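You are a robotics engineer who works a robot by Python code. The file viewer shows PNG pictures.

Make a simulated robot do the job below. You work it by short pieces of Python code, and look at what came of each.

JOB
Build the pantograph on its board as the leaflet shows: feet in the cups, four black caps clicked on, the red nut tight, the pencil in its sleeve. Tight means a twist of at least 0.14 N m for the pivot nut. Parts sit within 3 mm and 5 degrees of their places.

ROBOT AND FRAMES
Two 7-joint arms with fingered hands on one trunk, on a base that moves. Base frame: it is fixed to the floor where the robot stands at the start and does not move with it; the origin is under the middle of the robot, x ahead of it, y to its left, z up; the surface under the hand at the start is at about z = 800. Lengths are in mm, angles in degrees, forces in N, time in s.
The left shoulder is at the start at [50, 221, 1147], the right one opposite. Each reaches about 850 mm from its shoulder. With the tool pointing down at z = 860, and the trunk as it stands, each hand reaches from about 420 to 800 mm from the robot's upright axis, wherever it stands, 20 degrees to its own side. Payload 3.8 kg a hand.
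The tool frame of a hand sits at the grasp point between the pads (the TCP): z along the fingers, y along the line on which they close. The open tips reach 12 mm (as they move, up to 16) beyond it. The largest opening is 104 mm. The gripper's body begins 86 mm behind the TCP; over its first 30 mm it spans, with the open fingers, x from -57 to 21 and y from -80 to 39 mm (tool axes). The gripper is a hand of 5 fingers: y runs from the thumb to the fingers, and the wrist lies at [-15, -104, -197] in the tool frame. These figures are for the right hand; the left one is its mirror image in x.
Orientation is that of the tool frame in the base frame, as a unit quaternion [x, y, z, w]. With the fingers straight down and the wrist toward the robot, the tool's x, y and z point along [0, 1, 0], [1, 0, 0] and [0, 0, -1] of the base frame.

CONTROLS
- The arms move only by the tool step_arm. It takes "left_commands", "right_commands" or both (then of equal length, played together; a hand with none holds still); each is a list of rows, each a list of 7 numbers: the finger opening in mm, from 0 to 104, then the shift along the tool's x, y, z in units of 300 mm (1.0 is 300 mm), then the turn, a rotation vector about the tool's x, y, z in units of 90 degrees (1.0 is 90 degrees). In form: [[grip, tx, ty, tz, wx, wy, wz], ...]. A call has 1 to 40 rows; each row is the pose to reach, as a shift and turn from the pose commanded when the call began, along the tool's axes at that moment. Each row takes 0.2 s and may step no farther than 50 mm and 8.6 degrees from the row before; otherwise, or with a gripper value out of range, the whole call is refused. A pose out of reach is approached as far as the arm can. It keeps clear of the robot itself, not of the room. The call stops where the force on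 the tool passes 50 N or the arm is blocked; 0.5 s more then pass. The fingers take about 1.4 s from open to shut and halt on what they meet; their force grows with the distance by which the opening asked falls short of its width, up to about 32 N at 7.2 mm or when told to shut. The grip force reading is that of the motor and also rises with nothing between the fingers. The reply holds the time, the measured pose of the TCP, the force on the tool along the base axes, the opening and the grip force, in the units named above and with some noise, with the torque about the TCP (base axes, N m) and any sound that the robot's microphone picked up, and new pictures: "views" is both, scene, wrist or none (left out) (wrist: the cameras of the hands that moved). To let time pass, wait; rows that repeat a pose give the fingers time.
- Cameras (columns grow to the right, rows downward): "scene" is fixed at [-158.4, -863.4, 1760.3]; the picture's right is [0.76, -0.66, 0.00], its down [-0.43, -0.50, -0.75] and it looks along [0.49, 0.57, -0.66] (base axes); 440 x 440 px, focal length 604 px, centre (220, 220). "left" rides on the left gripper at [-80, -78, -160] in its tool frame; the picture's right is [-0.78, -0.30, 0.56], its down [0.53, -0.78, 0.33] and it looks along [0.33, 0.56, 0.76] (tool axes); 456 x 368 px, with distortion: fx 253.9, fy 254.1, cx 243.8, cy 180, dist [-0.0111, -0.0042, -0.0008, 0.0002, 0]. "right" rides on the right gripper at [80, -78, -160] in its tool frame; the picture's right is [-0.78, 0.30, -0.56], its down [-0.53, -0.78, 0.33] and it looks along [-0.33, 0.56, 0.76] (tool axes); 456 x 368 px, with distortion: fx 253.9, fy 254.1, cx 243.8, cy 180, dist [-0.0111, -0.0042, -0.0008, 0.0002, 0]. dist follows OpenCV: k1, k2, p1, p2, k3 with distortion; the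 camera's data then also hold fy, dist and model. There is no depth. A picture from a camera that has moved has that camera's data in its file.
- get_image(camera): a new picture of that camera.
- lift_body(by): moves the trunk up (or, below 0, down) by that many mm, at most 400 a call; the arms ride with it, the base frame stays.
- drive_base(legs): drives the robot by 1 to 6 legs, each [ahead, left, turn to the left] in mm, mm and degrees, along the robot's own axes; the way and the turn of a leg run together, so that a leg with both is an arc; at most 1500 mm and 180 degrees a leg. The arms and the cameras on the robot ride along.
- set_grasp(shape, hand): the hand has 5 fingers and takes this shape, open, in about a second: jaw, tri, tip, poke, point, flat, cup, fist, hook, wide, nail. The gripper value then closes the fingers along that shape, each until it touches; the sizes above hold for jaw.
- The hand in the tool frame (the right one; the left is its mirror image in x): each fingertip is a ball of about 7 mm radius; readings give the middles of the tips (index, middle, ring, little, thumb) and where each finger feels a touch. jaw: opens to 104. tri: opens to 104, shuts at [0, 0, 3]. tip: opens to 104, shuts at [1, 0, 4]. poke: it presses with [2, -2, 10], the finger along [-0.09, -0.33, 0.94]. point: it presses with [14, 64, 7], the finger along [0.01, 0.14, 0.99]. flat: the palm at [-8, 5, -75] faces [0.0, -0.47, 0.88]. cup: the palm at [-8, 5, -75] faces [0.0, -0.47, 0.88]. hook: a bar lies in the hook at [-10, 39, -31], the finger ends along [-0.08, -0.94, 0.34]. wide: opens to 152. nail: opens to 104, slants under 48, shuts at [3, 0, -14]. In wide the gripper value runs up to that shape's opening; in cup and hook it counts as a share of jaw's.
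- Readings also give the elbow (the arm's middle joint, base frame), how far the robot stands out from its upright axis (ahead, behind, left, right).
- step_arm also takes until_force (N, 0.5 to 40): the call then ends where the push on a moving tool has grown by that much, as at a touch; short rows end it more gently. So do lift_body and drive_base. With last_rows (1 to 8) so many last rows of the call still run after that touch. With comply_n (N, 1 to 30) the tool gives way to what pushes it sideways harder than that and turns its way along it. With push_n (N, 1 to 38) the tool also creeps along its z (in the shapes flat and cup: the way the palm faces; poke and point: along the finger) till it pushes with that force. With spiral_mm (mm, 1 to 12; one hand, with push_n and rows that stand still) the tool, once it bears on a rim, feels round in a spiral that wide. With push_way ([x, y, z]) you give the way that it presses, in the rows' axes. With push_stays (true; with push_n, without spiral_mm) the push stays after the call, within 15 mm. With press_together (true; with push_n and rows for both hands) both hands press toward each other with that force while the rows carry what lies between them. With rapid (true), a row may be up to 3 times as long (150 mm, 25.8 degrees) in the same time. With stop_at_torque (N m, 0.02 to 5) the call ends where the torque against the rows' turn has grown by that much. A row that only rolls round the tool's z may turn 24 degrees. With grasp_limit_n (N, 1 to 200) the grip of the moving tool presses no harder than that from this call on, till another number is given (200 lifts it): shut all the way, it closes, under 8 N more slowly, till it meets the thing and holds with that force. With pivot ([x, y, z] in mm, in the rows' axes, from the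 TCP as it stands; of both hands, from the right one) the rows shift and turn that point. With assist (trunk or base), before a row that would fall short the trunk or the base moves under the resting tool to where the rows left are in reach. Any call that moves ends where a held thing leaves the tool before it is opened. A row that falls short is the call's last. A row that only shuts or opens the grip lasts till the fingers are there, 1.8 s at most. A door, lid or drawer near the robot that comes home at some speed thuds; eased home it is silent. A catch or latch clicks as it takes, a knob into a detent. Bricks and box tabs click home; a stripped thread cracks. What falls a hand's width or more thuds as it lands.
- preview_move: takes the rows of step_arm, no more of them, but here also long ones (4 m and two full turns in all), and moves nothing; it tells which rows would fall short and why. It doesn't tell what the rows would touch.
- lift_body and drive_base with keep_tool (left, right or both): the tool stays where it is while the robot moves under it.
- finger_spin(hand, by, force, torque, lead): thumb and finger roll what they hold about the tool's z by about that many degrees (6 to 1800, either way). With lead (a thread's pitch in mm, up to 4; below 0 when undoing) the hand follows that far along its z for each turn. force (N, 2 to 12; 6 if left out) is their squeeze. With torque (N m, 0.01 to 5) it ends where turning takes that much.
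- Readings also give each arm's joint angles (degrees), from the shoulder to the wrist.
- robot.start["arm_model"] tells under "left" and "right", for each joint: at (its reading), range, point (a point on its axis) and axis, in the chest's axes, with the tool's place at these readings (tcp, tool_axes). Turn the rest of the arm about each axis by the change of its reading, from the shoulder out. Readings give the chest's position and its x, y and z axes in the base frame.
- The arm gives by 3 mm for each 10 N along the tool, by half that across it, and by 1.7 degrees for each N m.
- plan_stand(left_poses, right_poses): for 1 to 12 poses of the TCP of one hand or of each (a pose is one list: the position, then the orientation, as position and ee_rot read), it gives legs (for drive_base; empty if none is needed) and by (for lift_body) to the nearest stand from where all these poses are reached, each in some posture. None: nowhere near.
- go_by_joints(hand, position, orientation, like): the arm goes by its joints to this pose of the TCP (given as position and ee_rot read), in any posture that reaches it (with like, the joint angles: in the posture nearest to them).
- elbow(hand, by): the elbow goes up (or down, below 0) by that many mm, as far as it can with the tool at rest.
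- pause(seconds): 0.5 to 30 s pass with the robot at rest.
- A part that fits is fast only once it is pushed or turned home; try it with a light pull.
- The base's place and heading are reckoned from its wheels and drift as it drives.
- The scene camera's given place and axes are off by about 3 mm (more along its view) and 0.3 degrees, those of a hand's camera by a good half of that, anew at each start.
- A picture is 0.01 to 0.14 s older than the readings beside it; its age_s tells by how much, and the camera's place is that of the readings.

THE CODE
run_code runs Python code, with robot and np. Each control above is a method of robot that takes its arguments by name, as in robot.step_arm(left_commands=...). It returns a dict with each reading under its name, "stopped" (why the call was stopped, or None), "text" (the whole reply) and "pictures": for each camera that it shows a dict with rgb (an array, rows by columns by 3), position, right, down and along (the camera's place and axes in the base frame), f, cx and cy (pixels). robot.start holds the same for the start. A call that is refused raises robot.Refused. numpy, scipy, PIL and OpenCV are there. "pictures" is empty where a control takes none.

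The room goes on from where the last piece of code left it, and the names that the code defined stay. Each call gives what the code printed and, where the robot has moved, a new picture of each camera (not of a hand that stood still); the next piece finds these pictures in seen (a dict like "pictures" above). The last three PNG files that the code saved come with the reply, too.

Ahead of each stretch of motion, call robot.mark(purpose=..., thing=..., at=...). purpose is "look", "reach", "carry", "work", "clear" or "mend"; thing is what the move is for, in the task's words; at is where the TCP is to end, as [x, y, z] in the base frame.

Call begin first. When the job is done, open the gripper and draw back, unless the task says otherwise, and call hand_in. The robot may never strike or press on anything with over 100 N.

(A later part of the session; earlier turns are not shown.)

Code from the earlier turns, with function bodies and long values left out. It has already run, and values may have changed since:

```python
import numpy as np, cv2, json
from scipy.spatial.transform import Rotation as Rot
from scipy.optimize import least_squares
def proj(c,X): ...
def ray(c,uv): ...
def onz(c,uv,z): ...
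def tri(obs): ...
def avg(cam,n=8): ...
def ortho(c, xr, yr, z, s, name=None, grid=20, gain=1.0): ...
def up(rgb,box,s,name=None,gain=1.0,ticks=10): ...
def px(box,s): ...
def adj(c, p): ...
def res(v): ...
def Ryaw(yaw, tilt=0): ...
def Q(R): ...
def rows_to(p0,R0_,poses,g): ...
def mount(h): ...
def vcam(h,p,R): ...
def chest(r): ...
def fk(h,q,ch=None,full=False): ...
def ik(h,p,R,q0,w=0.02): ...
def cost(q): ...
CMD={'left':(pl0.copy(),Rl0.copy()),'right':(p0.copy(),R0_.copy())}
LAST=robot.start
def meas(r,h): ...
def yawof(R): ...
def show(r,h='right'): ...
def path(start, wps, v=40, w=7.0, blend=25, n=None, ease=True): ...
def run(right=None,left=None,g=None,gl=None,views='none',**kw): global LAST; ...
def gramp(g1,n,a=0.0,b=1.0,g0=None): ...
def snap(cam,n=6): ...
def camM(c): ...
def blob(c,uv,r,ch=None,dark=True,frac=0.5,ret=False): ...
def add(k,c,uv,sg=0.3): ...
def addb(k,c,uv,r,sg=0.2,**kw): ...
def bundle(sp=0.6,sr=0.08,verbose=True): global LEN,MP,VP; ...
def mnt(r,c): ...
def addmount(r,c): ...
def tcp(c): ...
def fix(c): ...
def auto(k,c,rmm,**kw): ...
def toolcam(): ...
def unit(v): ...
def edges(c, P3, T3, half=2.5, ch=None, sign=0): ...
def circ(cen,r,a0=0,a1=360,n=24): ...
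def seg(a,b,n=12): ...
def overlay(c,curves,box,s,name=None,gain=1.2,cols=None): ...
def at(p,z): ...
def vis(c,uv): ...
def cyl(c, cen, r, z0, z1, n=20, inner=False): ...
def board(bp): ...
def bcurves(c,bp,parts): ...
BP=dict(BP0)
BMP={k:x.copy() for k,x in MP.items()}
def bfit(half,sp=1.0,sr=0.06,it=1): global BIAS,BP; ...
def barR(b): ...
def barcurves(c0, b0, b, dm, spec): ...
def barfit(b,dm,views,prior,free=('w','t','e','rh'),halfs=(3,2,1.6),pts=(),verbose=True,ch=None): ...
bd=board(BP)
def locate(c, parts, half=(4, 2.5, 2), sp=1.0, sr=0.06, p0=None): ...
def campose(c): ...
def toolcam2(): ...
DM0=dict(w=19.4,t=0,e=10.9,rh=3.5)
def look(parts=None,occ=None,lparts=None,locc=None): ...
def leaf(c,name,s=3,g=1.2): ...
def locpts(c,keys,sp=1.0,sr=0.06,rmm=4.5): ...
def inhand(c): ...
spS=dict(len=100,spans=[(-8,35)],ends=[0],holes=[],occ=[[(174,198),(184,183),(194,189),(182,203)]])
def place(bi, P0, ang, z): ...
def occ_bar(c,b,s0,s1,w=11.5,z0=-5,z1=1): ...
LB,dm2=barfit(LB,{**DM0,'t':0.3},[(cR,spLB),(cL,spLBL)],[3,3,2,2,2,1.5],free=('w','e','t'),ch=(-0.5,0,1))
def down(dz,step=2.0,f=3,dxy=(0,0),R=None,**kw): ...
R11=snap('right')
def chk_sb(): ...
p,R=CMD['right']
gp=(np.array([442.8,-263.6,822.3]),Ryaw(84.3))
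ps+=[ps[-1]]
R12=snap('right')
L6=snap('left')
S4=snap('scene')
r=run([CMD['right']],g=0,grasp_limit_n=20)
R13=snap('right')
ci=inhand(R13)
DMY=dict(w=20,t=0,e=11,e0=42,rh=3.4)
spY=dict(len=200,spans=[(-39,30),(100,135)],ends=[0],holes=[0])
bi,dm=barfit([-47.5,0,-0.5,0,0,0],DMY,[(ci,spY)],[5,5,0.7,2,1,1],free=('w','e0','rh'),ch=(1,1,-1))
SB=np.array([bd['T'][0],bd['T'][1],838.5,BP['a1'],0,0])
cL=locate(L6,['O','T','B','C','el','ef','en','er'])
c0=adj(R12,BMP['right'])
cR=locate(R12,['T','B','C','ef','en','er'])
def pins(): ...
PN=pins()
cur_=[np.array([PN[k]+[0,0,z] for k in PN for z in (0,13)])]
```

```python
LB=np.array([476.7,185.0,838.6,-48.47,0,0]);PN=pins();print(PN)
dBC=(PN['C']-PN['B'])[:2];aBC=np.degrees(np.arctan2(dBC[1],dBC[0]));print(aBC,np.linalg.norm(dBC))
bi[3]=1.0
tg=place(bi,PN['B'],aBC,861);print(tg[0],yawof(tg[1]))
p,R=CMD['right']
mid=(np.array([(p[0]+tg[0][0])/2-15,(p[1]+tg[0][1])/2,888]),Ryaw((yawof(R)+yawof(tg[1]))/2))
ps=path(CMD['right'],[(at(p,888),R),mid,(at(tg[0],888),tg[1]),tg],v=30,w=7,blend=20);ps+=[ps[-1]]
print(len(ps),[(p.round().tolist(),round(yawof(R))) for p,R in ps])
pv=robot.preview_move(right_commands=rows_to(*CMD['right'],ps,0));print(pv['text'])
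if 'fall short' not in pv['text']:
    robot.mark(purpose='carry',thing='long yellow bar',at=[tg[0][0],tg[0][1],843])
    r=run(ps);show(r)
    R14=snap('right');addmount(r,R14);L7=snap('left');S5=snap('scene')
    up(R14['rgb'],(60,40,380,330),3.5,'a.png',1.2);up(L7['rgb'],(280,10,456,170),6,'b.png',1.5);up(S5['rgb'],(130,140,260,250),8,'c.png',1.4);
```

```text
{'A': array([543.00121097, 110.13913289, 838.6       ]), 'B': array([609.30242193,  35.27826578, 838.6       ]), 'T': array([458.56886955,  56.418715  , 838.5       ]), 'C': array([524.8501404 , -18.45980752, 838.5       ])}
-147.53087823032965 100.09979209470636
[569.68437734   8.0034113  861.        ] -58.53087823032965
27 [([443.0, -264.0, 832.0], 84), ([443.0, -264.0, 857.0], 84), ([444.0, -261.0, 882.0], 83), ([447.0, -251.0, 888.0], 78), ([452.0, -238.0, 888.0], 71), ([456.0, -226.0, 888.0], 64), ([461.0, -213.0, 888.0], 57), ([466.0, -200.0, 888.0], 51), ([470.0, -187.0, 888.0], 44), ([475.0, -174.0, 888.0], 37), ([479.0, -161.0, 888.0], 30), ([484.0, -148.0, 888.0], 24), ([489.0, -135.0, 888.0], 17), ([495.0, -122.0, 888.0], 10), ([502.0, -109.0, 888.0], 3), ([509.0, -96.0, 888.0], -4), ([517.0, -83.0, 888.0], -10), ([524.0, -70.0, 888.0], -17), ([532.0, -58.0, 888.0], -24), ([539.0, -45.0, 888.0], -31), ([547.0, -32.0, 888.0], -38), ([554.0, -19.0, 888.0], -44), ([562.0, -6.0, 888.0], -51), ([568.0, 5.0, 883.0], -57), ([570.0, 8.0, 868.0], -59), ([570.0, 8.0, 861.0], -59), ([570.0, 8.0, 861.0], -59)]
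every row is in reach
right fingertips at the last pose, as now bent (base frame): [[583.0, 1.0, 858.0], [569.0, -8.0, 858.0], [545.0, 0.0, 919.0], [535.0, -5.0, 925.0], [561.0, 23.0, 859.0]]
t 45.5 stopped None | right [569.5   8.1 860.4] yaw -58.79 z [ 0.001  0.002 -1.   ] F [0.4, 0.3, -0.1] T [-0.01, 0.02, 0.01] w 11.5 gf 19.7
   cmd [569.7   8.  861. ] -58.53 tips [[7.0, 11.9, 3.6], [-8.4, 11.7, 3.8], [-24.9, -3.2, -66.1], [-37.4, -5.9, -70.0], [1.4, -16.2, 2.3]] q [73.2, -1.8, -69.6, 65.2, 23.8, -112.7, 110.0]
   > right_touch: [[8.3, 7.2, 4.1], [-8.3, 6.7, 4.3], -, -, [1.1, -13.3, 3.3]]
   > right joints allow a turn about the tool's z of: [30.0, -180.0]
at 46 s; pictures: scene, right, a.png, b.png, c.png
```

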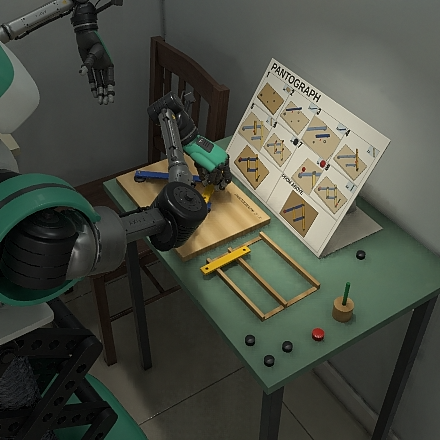

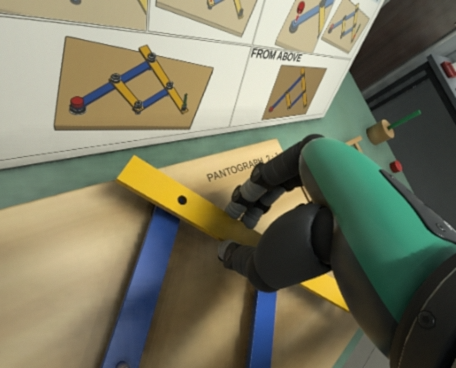

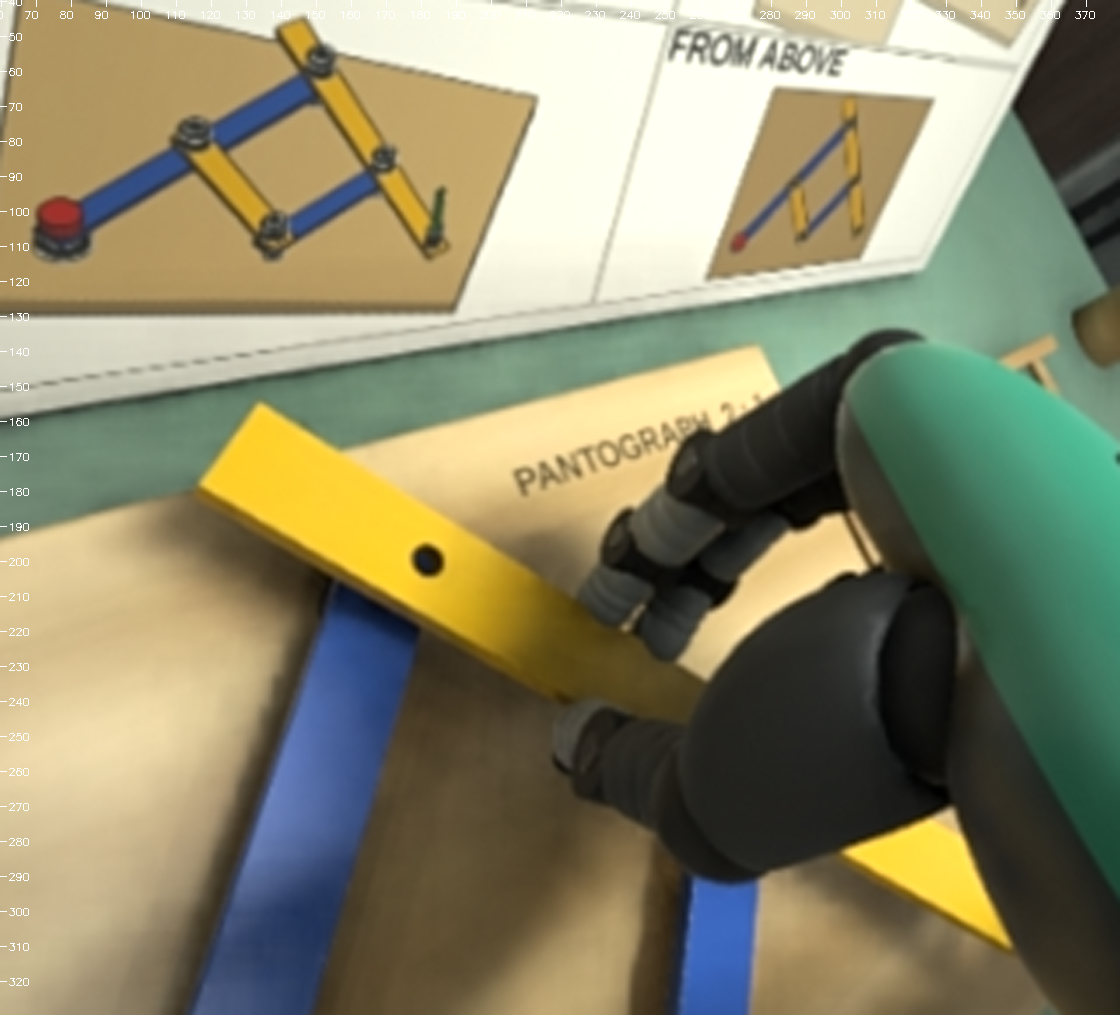

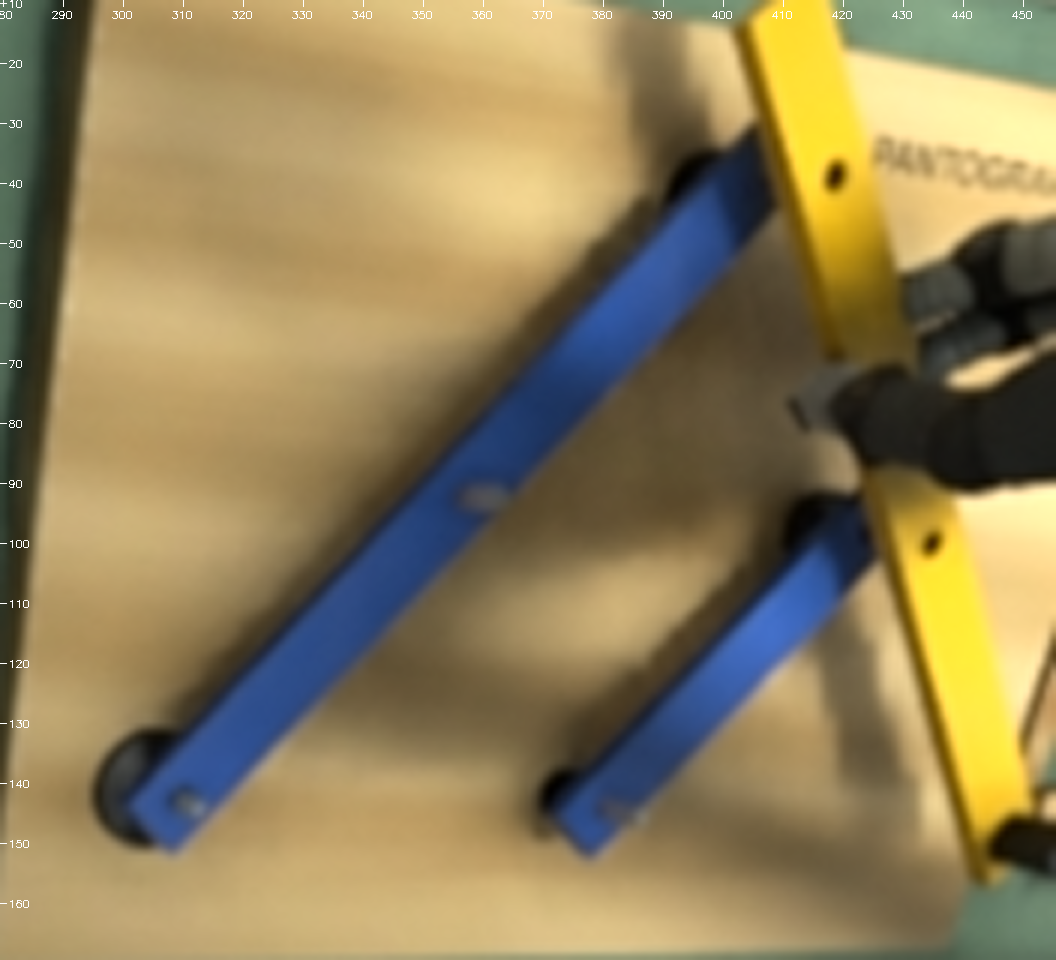

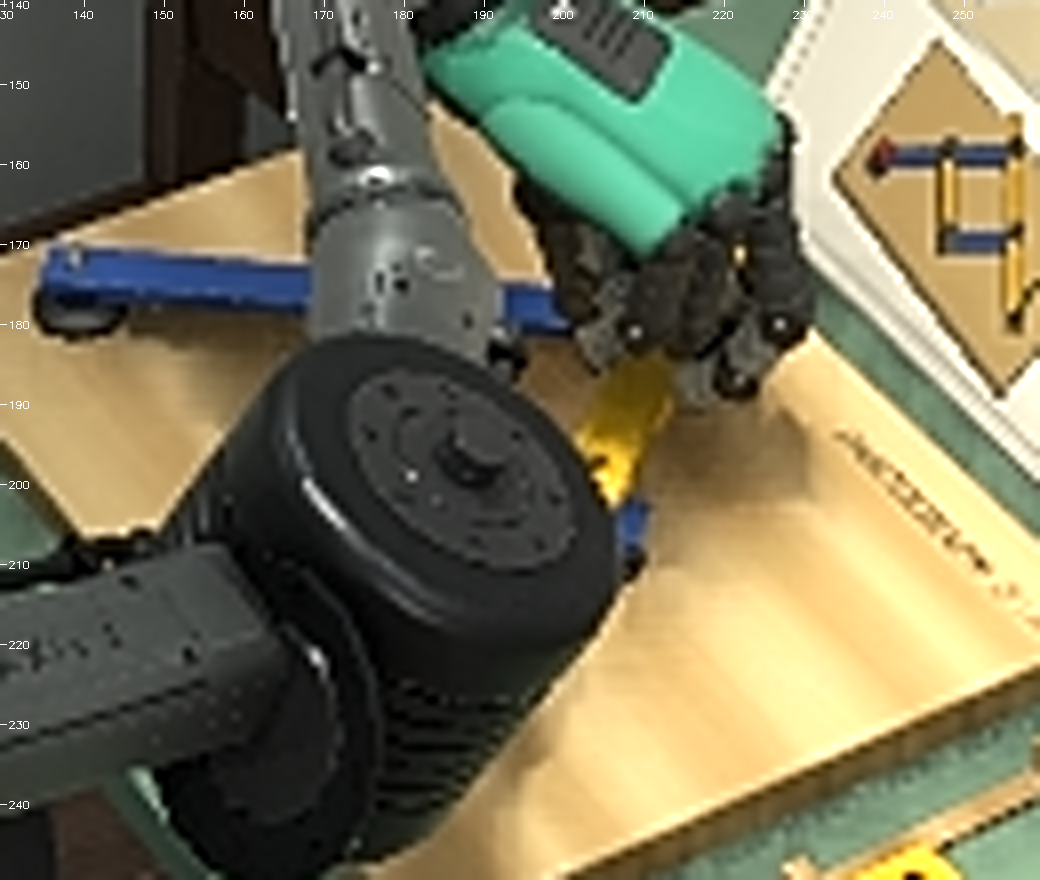

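```python
LY=np.array([PN['B'][0],PN['B'][1],860,aBC,0,0])
def views_now(Rr,Ll,bars,rparts=('ef','er'),lparts=('O','T','el','ef','en')):
    c0=adj(Rr,BMP['right']);Rr['occ']=[occ_bar(c0,*b) for b in bars];cR=locate(Rr,list(rparts));p,R=campose(cR);print('TCP',p.round(2),round(yawof(R),2),R[:,2].round(4))
    c0=adj(Ll,BMP['left']);Ll['occ']=[occ_bar(c0,*b) for b in bars];cL=locate(Ll,list(lparts),p0=[-0.1,-0.4,-1,0.02,0.03,-0.08])
    return cR,cL
cR,cL=views_now(R14,L7,[(LB,-12,212),(SB,-12,112),(LY,-43,212)])
h1=blob(R14,(181.6,199.5),8);h1L=blob(L7,(418.5,38.3),4);h2L=blob(L7,(434.5,99.5),4);print(h1,h1L,h2L)
print('h1',tri([(cR,h1),(cL,h1L)]))
spYR=dict(len=200,spans=[(-39,30),(135,175)],ends=[0],holes=[0]);spYL=dict(len=200,spans=[(-39,35),(85,185)],ends=[],holes=[])
b,dm=barfit(LY,{**DMY,'t':0.5},[(cR,spYR),(cL,spYL)],[5,5,3,2,3,6],free=('w','e0','rh','t'),ch=(1,1,-1.5),pts=[(cL,(0,0,-0.3),h1L,0.25),(cL,(100,0,-0.3),h2L,0.25)])
print('B',(b[:3]-PN['B']).round(2),'C',(barR(b)@np.array([100,0,0])+b[:3]-PN['C']).round(2))
def barbox(b,s0,s1,z=0): return np.concatenate([seg((s0,y,z),(s1,y,z),30)[0] for y in (-10,10)])@barR(b).T+b[:3]
overlay(cR,[barcurves(cR,b,b,dm,spYR)[0],barbox(LB,90,200),barbox(SB,0,100)],(90,140,360,368),4,'a.png')
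overlay(cL,[barcurves(cL,b,b,dm,spYL)[0],np.array([barR(b)@np.array(x,float)+b[:3] for x in ((0,0,0),(100,0,0),(200,0,0),(200,0,19))])],(370,0,456,170),6,'b.png',1.3);
```

```text
view right [-0.03 -0.14 -0.02 -0.01  0.    0.01] 16 0.1
TCP [567.65   9.4  861.72] -58.75 [ 0.0013  0.0034 -1.    ]
view left [ 0.16 -0.28 -0.8   0.04  0.01 -0.08] 79 0.1
[181.83343261 199.78338297] [418.80681818  38.92379477] [434.75657895  99.94149436]
h1 (array([608.12832618,  35.61586535, 861.21685387]), [array([0.02, 0.03]), array([ 0.  , -0.02])])
bar [ 608.31   35.4   860.78 -148.88    0.92   -1.65] +- [0.1  0.17 0.32 0.12 0.17 1.3 ] {'w': 20.17, 't': 0.45, 'e': 11.0, 'e0': 42.21, 'rh': 3.14} [(45, 0.06), (54, 0.1), (2, 0.32), (2, 0.3)]
B [-1.    0.12 22.18] C [-2.14  2.18 20.68]
at 46 s; pictures: a.png, b.png
```

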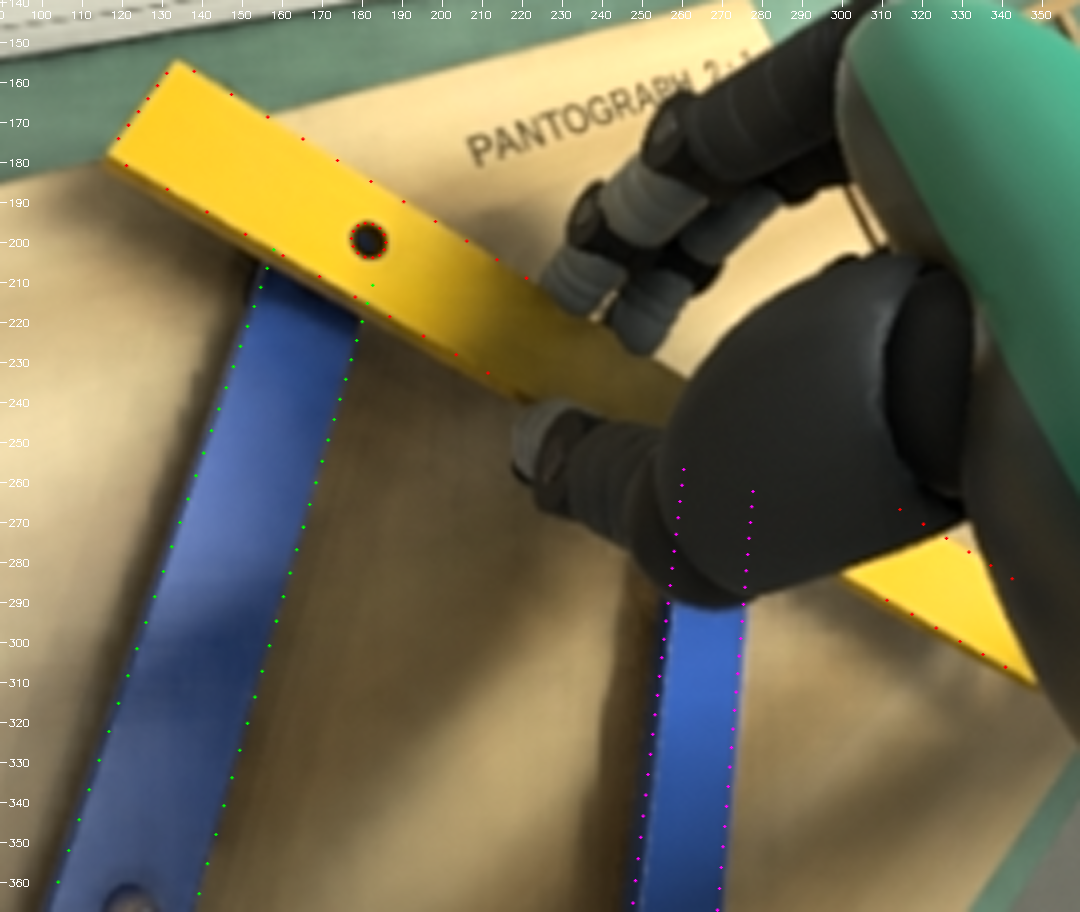

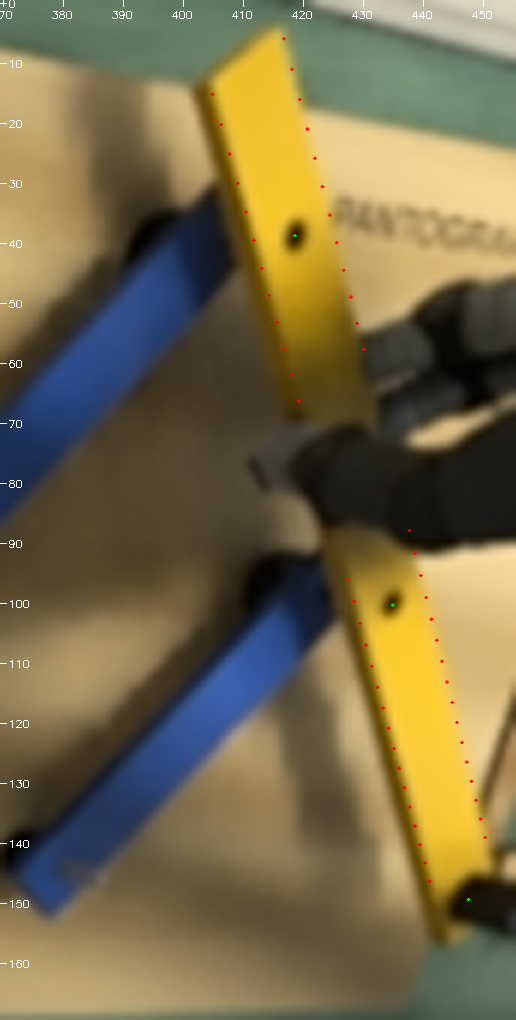

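```python
def locate2(c,parts,bars,sp=1.0,sr=0.06,p0=None,ch=(-0.5,0,1),dmb=None):
    # as locate, with the edges of the placed bars as well
    dmb=dmb or dict(w=19.8,t=0.2,e=11,rh=3.5)
    vp=np.zeros(6) if p0 is None else np.array(p0,float)
    for h in (3.5,2.2,1.8):
        c0=adj(c,BMP[c['cam']]+vp);P3,T3,dk=bcurves(c0,BP,parts);uv,n,g=edges(c0,P3,T3,h);ok=vis(c,uv)&(g>6)
        S=[(P3[ok],uv[ok],n[ok],dk[ok]*BIAS[c['cam']])]
        for b,spec in bars:
            P3,T3,dk=barcurves(c0,b,b,dmb,spec);uv,n,g=edges(c0,P3,T3,h,ch=spec.get('ch',ch));c2=dict(c);c2['occ']=spec.get('occ',[]);ok=vis(c2,uv)&(g>5)
            S.append((P3[ok],uv[ok],n[ok],0*dk[ok]))
        P3,uv,n,bi_=[np.concatenate(x) for x in zip(*S)]
        s=least_squares(lambda v:np.concatenate([(((proj(adj(c,BMP[c['cam']]+v),P3)-uv)*n).sum(1)+bi_)/0.4,v/np.array([sp]*3+[sr]*3)]),vp,loss='soft_l1');vp=s.x
    print('view',c['cam'],vp.round(2),[len(x[0]) for x in S],round(float(np.median(abs(s.fun[:-6])))*0.4,2))
    return adj(c,BMP[c['cam']]+vp)
def chk_ly(Rr,Ll,z):
    LY=np.array([PN['B'][0],PN['B'][1],z,aBC,0.9,0]);bars=[(LB,-12,212),(SB,-12,112),(LY,-43,212)]
    c0=adj(Rr,BMP['right']);Rr['occ']=[occ_bar(c0,*b) for b in bars]
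    cR=locate2(Rr,['ef','er'],[(LB,dict(len=200,spans=[(105,180)],ends=[],holes=[])),(SB,dict(len=100,spans=[(15,85)],ends=[],holes=[]))])
    p,R=campose(cR);print('TCP',p.round(2),round(yawof(R),2),R[:,2].round(4))
    c0=adj(Ll,BMP['left']);Ll['occ']=[occ_bar(c0,*b) for b in bars];cL=locate(Ll,['O','T','el','ef','en'],p0=[-0.1,-0.4,-1,0.02,0.03,-0.08])
    h1L=blob(Ll,blob(Ll,proj(cL,LY[:3]),4),4);h2L=blob(Ll,blob(Ll,proj(cL,barR(LY)@[100,0,0]+LY[:3]),4),4)
    b,dm=barfit(LY,{**DMY,'t':0.5},[(cR,spYR),(cL,spYL)],[5,5,3,2,3,6],free=('w','e0','rh','t'),ch=(1,1,-1.5),pts=[(cL,(0,0,-0.3),h1L,0.25),(cL,(100,0,-0.3),h2L,0.25)],halfs=(4,2.5,1.6))
    eB=barR(b)@np.array([0,0,-4])+b[:3]-PN['B'];eC=barR(b)@np.array([100,0,-4])+b[:3]-PN['C'];print('B',eB.round(2),'C',eC.round(2))
    overlay(cR,[barcurves(cR,b,b,dm,spYR)[0],barbox(LB,90,200),circ(PN['B']+[0,0,12.7],2.5)[0]],(140,165,225,240),10,'a.png')
    overlay(cL,[barcurves(cL,b,b,dm,spYL)[0],np.array([PN[k]+[0,0,12.7] for k in 'BC'])],(390,20,456,120),9,'b.png',1.3)
    return b,eB,eC
b,eB,eC=chk_ly(R14,L7,860.8)
def corr(b,P0,ang,dz):
    # commanded pose that brings the bar's origin over P0 with heading ang
    p,R=CMD['right'];da=ang-b[3];Rz=Rot.from_euler('z',da,degrees=True).as_matrix()
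    q=np.array([P0[0],P0[1],b[2]])+Rz@(p-b[:3]);q[2]=p[2]+dz;return q,Rz@R
tg=corr(b,PN['B'],aBC,-2.8);print(tg[0],yawof(tg[1]))
r=run([tg,tg,tg]);show(r)
R15=snap('right');addmount(r,R15);L8=snap('left')
b,eB,eC=chk_ly(R15,L8,858)
```

```text
view right [-0.58 -0.4   3.65  0.   -0.02  0.04] [15, 24, 14] 0.12
TCP [568.24   7.33 858.66] -58.76 [ 0.0019  0.0036 -1.    ]
view left [ 0.16 -0.27 -0.82  0.04  0.01 -0.08] 80 0.1
bar [ 608.73   34.13  859.43 -148.91    0.85   -0.91] +- [0.1  0.18 0.32 0.13 0.17 1.31] {'w': 19.92, 't': 0.48, 'e': 11.0, 'e0': 41.86, 'rh': 3.1} [(45, 0.09), (54, 0.08), (2, 0.56), (2, 0.08)]
B [-0.55 -1.06 16.83] C [-1.73  1.05 15.45]
[570.8968134    8.21209808 858.2       ] -57.147189090694106
t 46.2 stopped None | right [570.    6.7 858.6] yaw -57.12 z [ 0.003  0.005 -1.   ] F [0.5, -0.8, 0.6] T [0.05, 0.01, 0.02] w 11.5 gf 19.9
   cmd [570.9   8.2 858.2] -57.15 tips [[7.0, 11.9, 3.6], [-8.4, 11.7, 3.8], [-24.9, -3.2, -66.1], [-37.4, -5.9, -70.0], [1.4, -16.2, 2.3]] q [73.0, -1.2, -69.9, 66.0, 23.7, -111.8, 108.9]
   > left_mean force: [0.07, -0.4, 0.08]
   > right_mean force: [0.65, -0.19, -0.4]
   > right_touch: [[7.5, 7.0, 3.5], [-8.1, 7.1, 3.7], -, -, [1.1, -12.9, 3.5]]
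   > right joints allow a turn about the tool's z of: [40.0, -180.0]
view right [-0.92  0.52  2.12  0.   -0.01  0.04] [15, 24, 14] 0.11
TCP [569.26   7.12 856.41] -57.17 [ 0.0007  0.005  -1.    ]
view left [ 0.12 -0.38 -0.83  0.03  0.01 -0.07] 79 0.1
bar [ 609.     35.04  857.02 -147.34    0.88   -1.21] +- [0.1  0.18 0.34 0.12 0.18 1.35] {'w': 19.97, 't': 0.38, 'e': 11.0, 'e0': 41.86, 'rh': 3.13} [(45, 0.09), (55, 0.07), (2, 0.63), (2, 0.18)]
B [-0.3  -0.13 14.42] C [-0.03 -0.35 12.99]
at 46 s; pictures: scene, a.png, b.png
```

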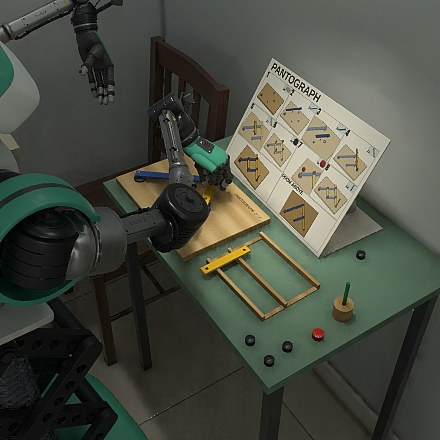

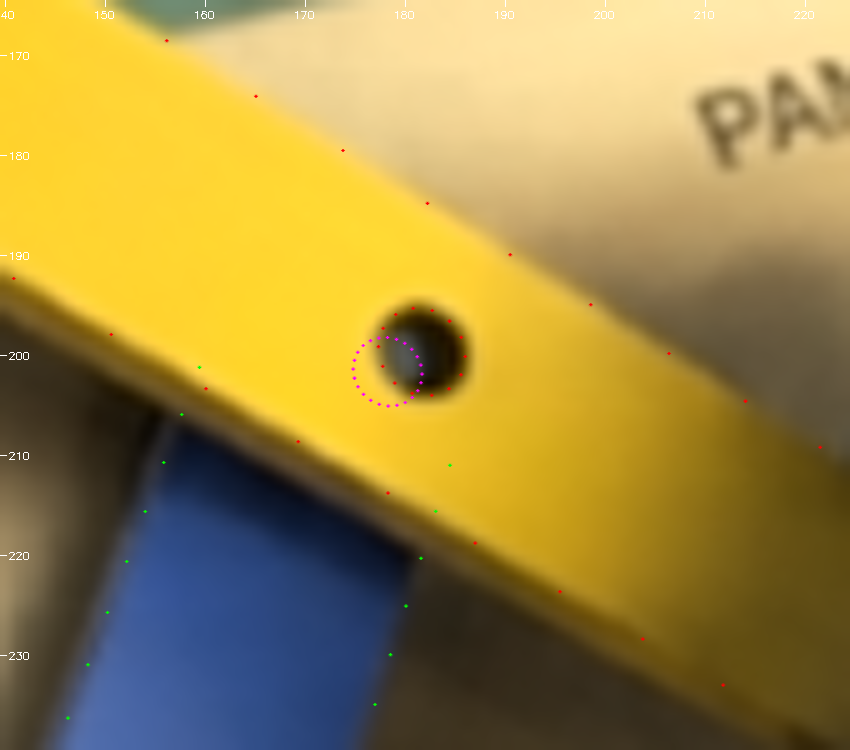

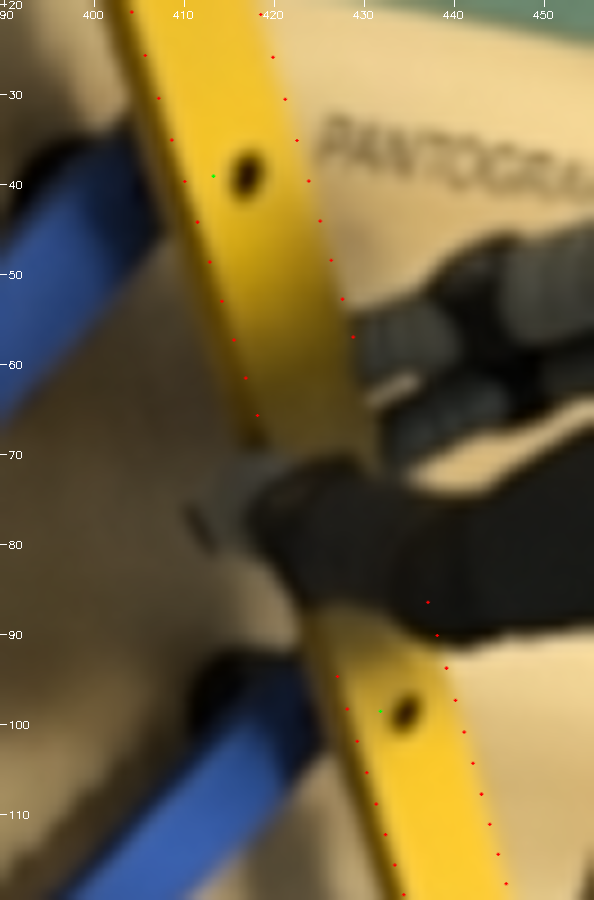

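```python
def locate3(c,segs,zt=None,sp=0.6,sr=0.05,extra=()):
    # segs: list of (P3,T3,ch,sigma,bias); zt: prior for the TCP's height
    vp=np.zeros(6)
    for h in (3.5,2.2,1.8):
        c0=adj(c,BMP[c['cam']]+vp);S=[]
        for P3,T3,ch,sg,bi_ in segs:
            uv,n,g=edges(c0,P3,T3,h,ch=ch);c2={k:x for k,x in c.items() if k!='occ'};ok=vis(c2,uv)&(g>5)
            S.append((P3[ok],uv[ok],n[ok],np.full(ok.sum(),sg),np.full(ok.sum(),bi_)))
        P3,uv,n,sg,bi_=[np.concatenate(x) for x in zip(*S)]
        def f(v):
            cc=adj(c,BMP[c['cam']]+v);e=(((proj(cc,P3)-uv)*n).sum(1)+bi_)/sg;e=np.sign(e)*np.sqrt(2*(np.sqrt(1+e*e)-1))
            r=[e,v/np.array([sp]*3+[sr]*3)]+[(proj(cc,x)-u)/s_ for x,u,s_ in extra]
            if zt is not None: r.append([(campose(cc)[0][2]-zt)/0.4])
            return np.concatenate(r)
        vp=least_squares(f,vp).x
    cc=adj(c,BMP[c['cam']]+vp);print('view',vp.round(2),[(len(x[0]),round(float(np.mean(((proj(cc,x[0])-x[1])*x[2]).sum(1))),2)) for x in S])
    return cc
def lerp(a,b,t): return a+(b-a)*t
def bseg(b,s0,s1,y,n=10,z=0):
    P3,T3=seg((s0,y,z),(s1,y,z),n);return P3@barR(b).T+b[:3],T3@barR(b).T
bl=(-0.5,0,1)
segs=[seg(lerp(bd['fl'],bd['fr'],.1),lerp(bd['fl'],bd['fr'],.3),10)+(None,0.5,0),seg(lerp(bd['fl'],bd['fr'],.5),lerp(bd['fl'],bd['fr'],.98),14)+(None,0.5,0),
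seg(lerp(bd['fr'],bd['nr'],.01),lerp(bd['fr'],bd['nr'],.09),5)+(None,0.4,0),seg(lerp(bd['fr'],bd['nr'],.85),lerp(bd['fr'],bd['nr'],.99),5)+(None,0.5,0),seg(lerp(bd['nr'],bd['nl'],.02),lerp(bd['nr'],bd['nl'],.2),8)+(None,0.5,0),
bseg(LB,105,180,9.9)+(bl,1.2,0),bseg(LB,105,180,-9.9)+(bl,1.2,0),bseg(SB,15,70,9.9)+(bl,1.2,0),bseg(SB,15,70,-9.9)+(bl,1.2,0)]
cR=locate3(R15,segs,858.4);print(campose(cR)[0])
h1=blob(R15,(181.6,199.5),8)
for z in (857.5,858.2,858.9): print(z,(onz(cR,h1,z)-PN['B']).round(2))
overlay(cR,[np.concatenate([s[0] for s in segs]),circ(PN['A'],3)[0]],(60,110,400,368),3.3,'b.png')
Rm=snap('right',24)
im=overlay({**cR,'rgb':np.clip(Rm['rgb'],0,110)},[circ(PN['B']+[0,0,12.7],2.15)[0],circ(PN['B']+[0,0,11.7],3)[0]],(170,189,194,212),36,'a.png',2.3)
up(R11['rgb'],(170,183,198,207),36,'c.png',1.3);
```

```text
numpy/_core/fromnumeric.py:3860: RuntimeWarning: Mean of empty slice.
  return _methods._mean(a, axis=axis, dtype=dtype,
numpy/_core/_methods.py:144: RuntimeWarning: invalid value encountered in scalar divide
  ret = ret.dtype.type(ret / rcount)
view [-0.59  0.61  0.33 -0.   -0.02  0.01] [(4, 0.02), (13, 0.03), (0, nan), (0, nan), (3, 0.05), (10, 0.24), (10, 0.28), (8, -0.57), (8, -0.84)]
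[568.98797372   8.11653973 857.91433098]
857.5 [-0.63  0.19 18.9 ]
858.2 [-0.69  0.53 19.6 ]
858.9 [-0.74  0.87 20.3 ]
at 46 s; pictures: b.png, a.png, c.png
```

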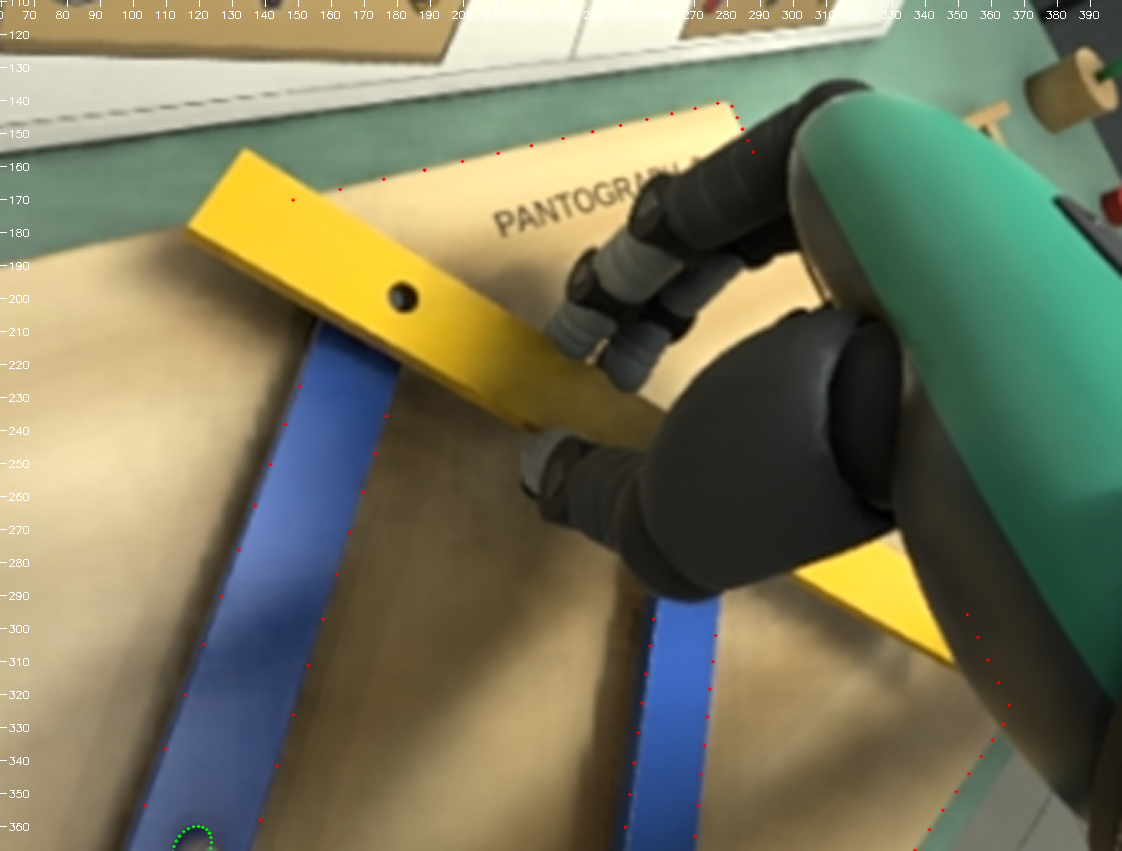

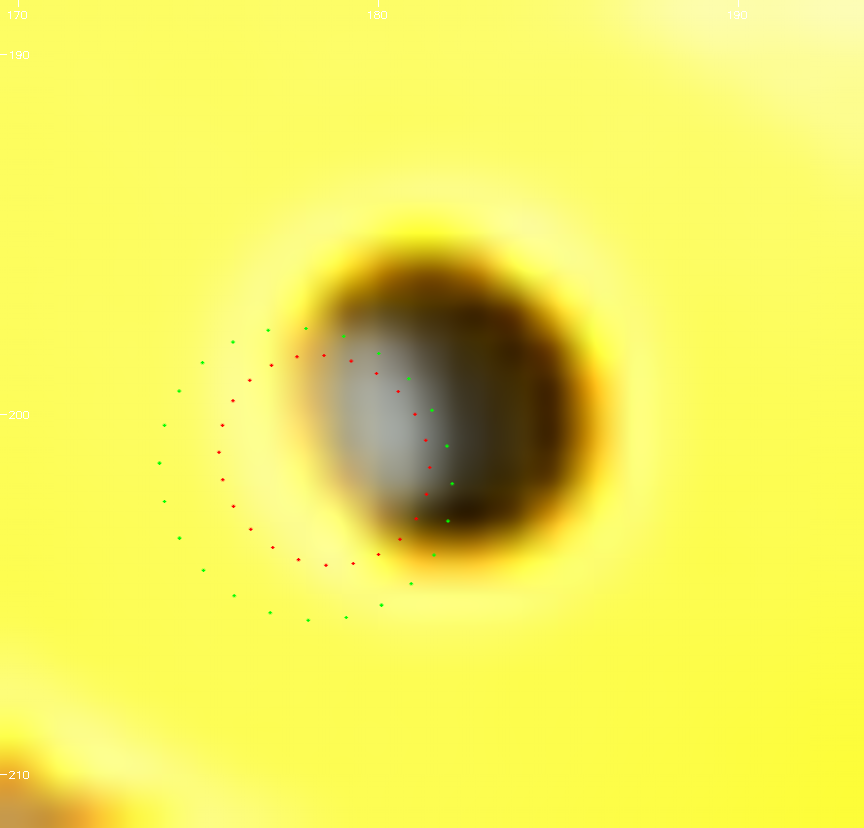

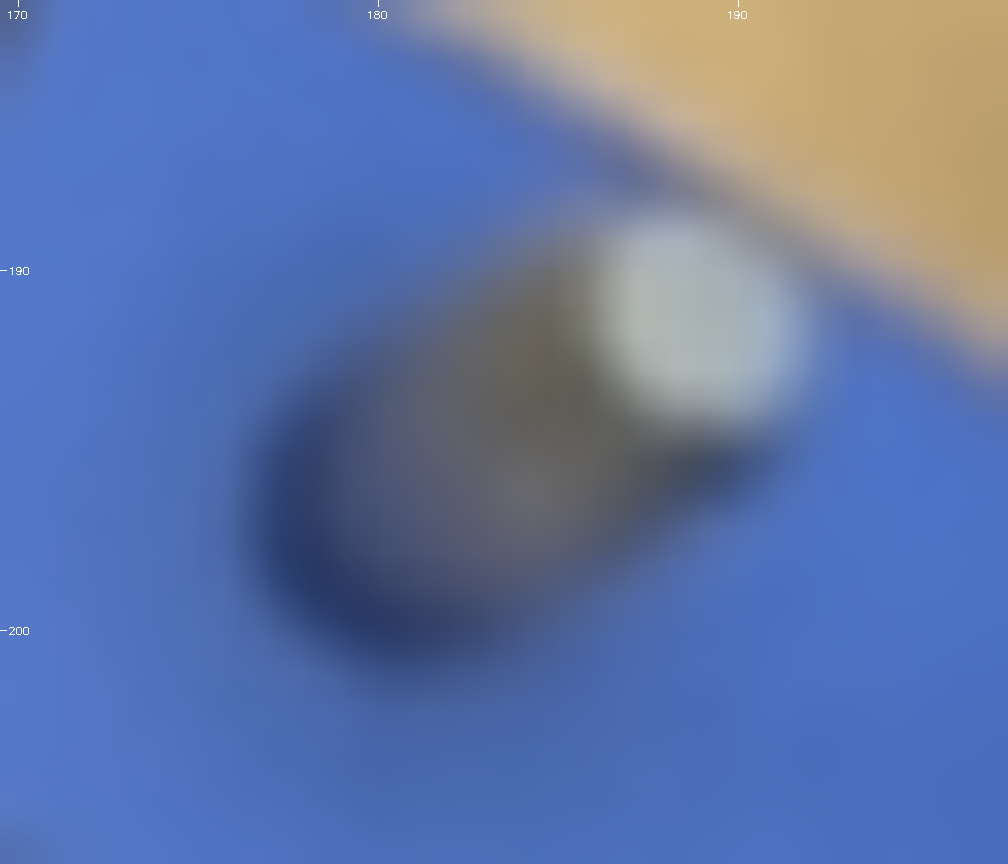

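```python
p,R=CMD['right'];q=p+[0.5,-0.8,0]
ps=[(q+[0,0,-z],R) for z in (0.3,0.8,1.8,3,4.5,6,8,10,12,14,16,18)]
r=run(ps,until_force=4)
if r['stopped']: CMD['right']=(at(q,r['right_position'][2]),R)
show(r)
R16=snap('right');addmount(r,R16);L9=snap('left')
up(R16['rgb'],(90,130,360,368),4,'a.png',1.1);up(L9['rgb'],(340,0,456,170),6,'b.png',1.3);
```

```text
t 49.2 stopped stopped in row 12 (right hand): the force on the tool changed by as much as was asked; the commanded pose now lies on the row's line, as far along as the tool got | right [572.6   6.7 845.1] yaw -57.23 z [ 0.003  0.005 -1.   ] F [0.4, -0.3, 2.1] T [-0.01, -0.03, 0.0] w 12.4 gf 19.5
   cmd [571.4   7.4 845.1] -57.15 tips [[8.3, 11.0, 4.1], [-8.4, 11.7, 3.8], [-24.9, -3.2, -66.1], [-37.4, -5.9, -70.0], [0.2, -18.9, 3.0]] q [71.9, -1.5, -70.3, 64.7, 22.9, -110.2, 109.2]
   > right_touch: [[8.2, 7.1, 4.5], [-7.4, 7.0, 3.9], -, -, [-0.1, -12.3, 3.2]]
   > right joints allow a turn about the tool's z of: [30.0, -180.0]
   > stopped in row 12 (right hand): the force on the tool changed by as much as was asked; the commanded pose now lies on the row's line, as far along as the tool got
at 49 s; pictures: scene, right, a.png, b.png
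```

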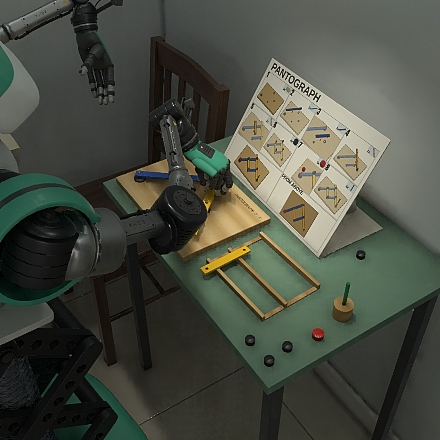

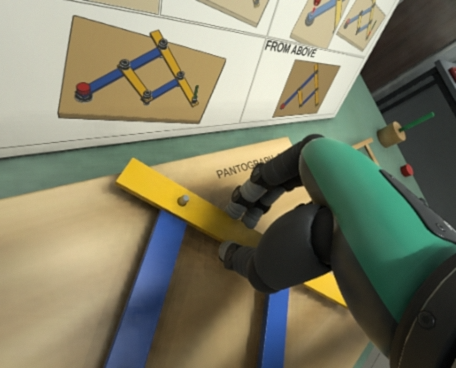

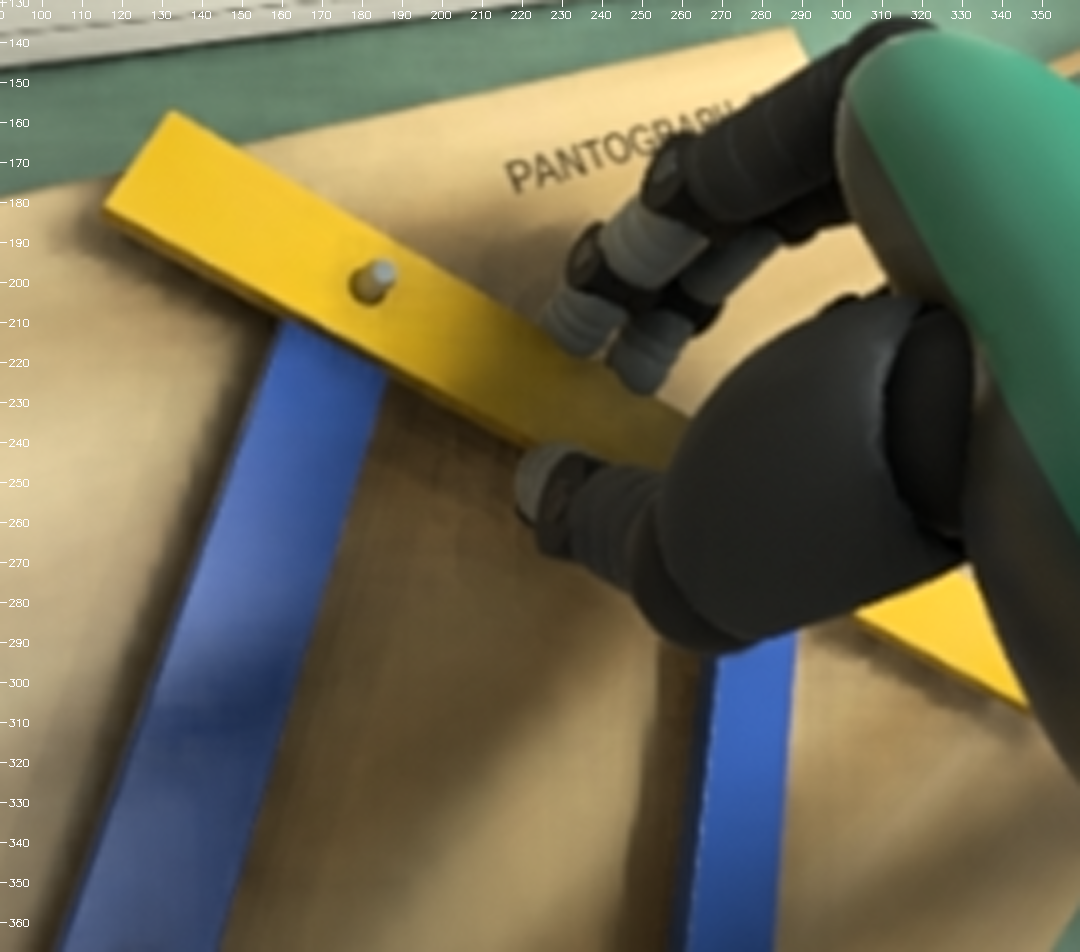

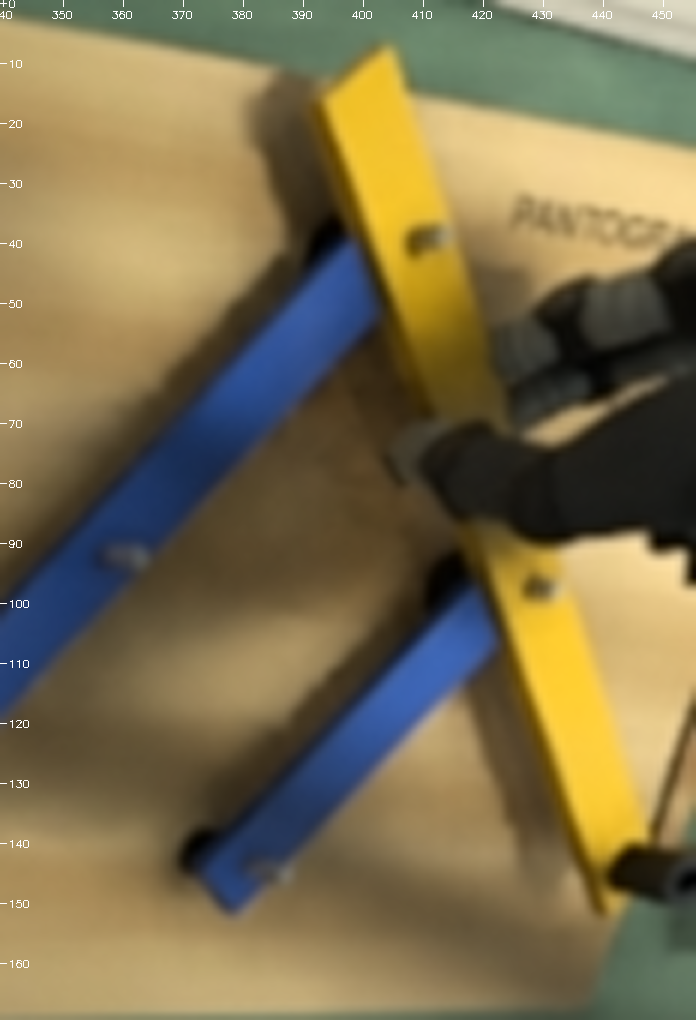

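```python
import warnings;warnings.filterwarnings('ignore')
LY=np.array([PN['B'][0],PN['B'][1],843,aBC,-0.5,0]);bars=[(LB,-12,212),(SB,-12,112),(LY,-43,212)]
cR=locate3(R16,segs,844.6);print(campose(cR)[0])
c0=adj(L9,BMP['left']);L9['occ']=[occ_bar(c0,*b) for b in bars];cL=locate(L9,['O','T','el','ef','en'],p0=[-0.1,-0.4,-1,0.02,0.03,-0.08])
b,dm=barfit(LY,{**DMY,'t':0.5},[(cR,{**spYR,'holes':[]}),(cL,spYL)],[5,5,3,2,3,6],free=('w','t'),ch=(1,1,-1.5),halfs=(4,2.5,1.6))
eB=barR(b)@np.array([0,0,-4])+b[:3]-PN['B'];eC=barR(b)@np.array([100,0,-4])+b[:3]-PN['C'];print('B',eB.round(2),'C',eC.round(2))
overlay(cL,[barcurves(cL,b,b,dm,spYL)[0],np.array([PN[k]+[0,0,z] for k in 'ABCT' for z in (4,12.7)])],(340,0,456,170),6,'b.png',1.3);
```

```text
view [-0.7   0.02  0.14  0.01 -0.02  0.01] [(3, -0.02), (14, -0.01), (0, nan), (0, nan), (0, nan), (10, 0.05), (9, 0.2), (7, -0.27), (7, -0.57)]
[570.33411079   7.24220882 844.38911608]
view left [ 0.05 -0.4  -0.83  0.05  0.01 -0.08] 81 0.1
bar [ 609.41   35.2   843.6  -146.53    0.12   -0.84] +- [0.14 0.15 0.37 0.14 0.2  1.62] {'w': 20.04, 't': 0.49, 'e': 11.0, 'e0': 42.0, 'rh': 3.4} [(31, 0.09), (55, 0.1)]
B [ 0.08 -0.02  1.  ] C [ 1.12 -1.43  0.89]
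at 49 s; pictures: b.png
```

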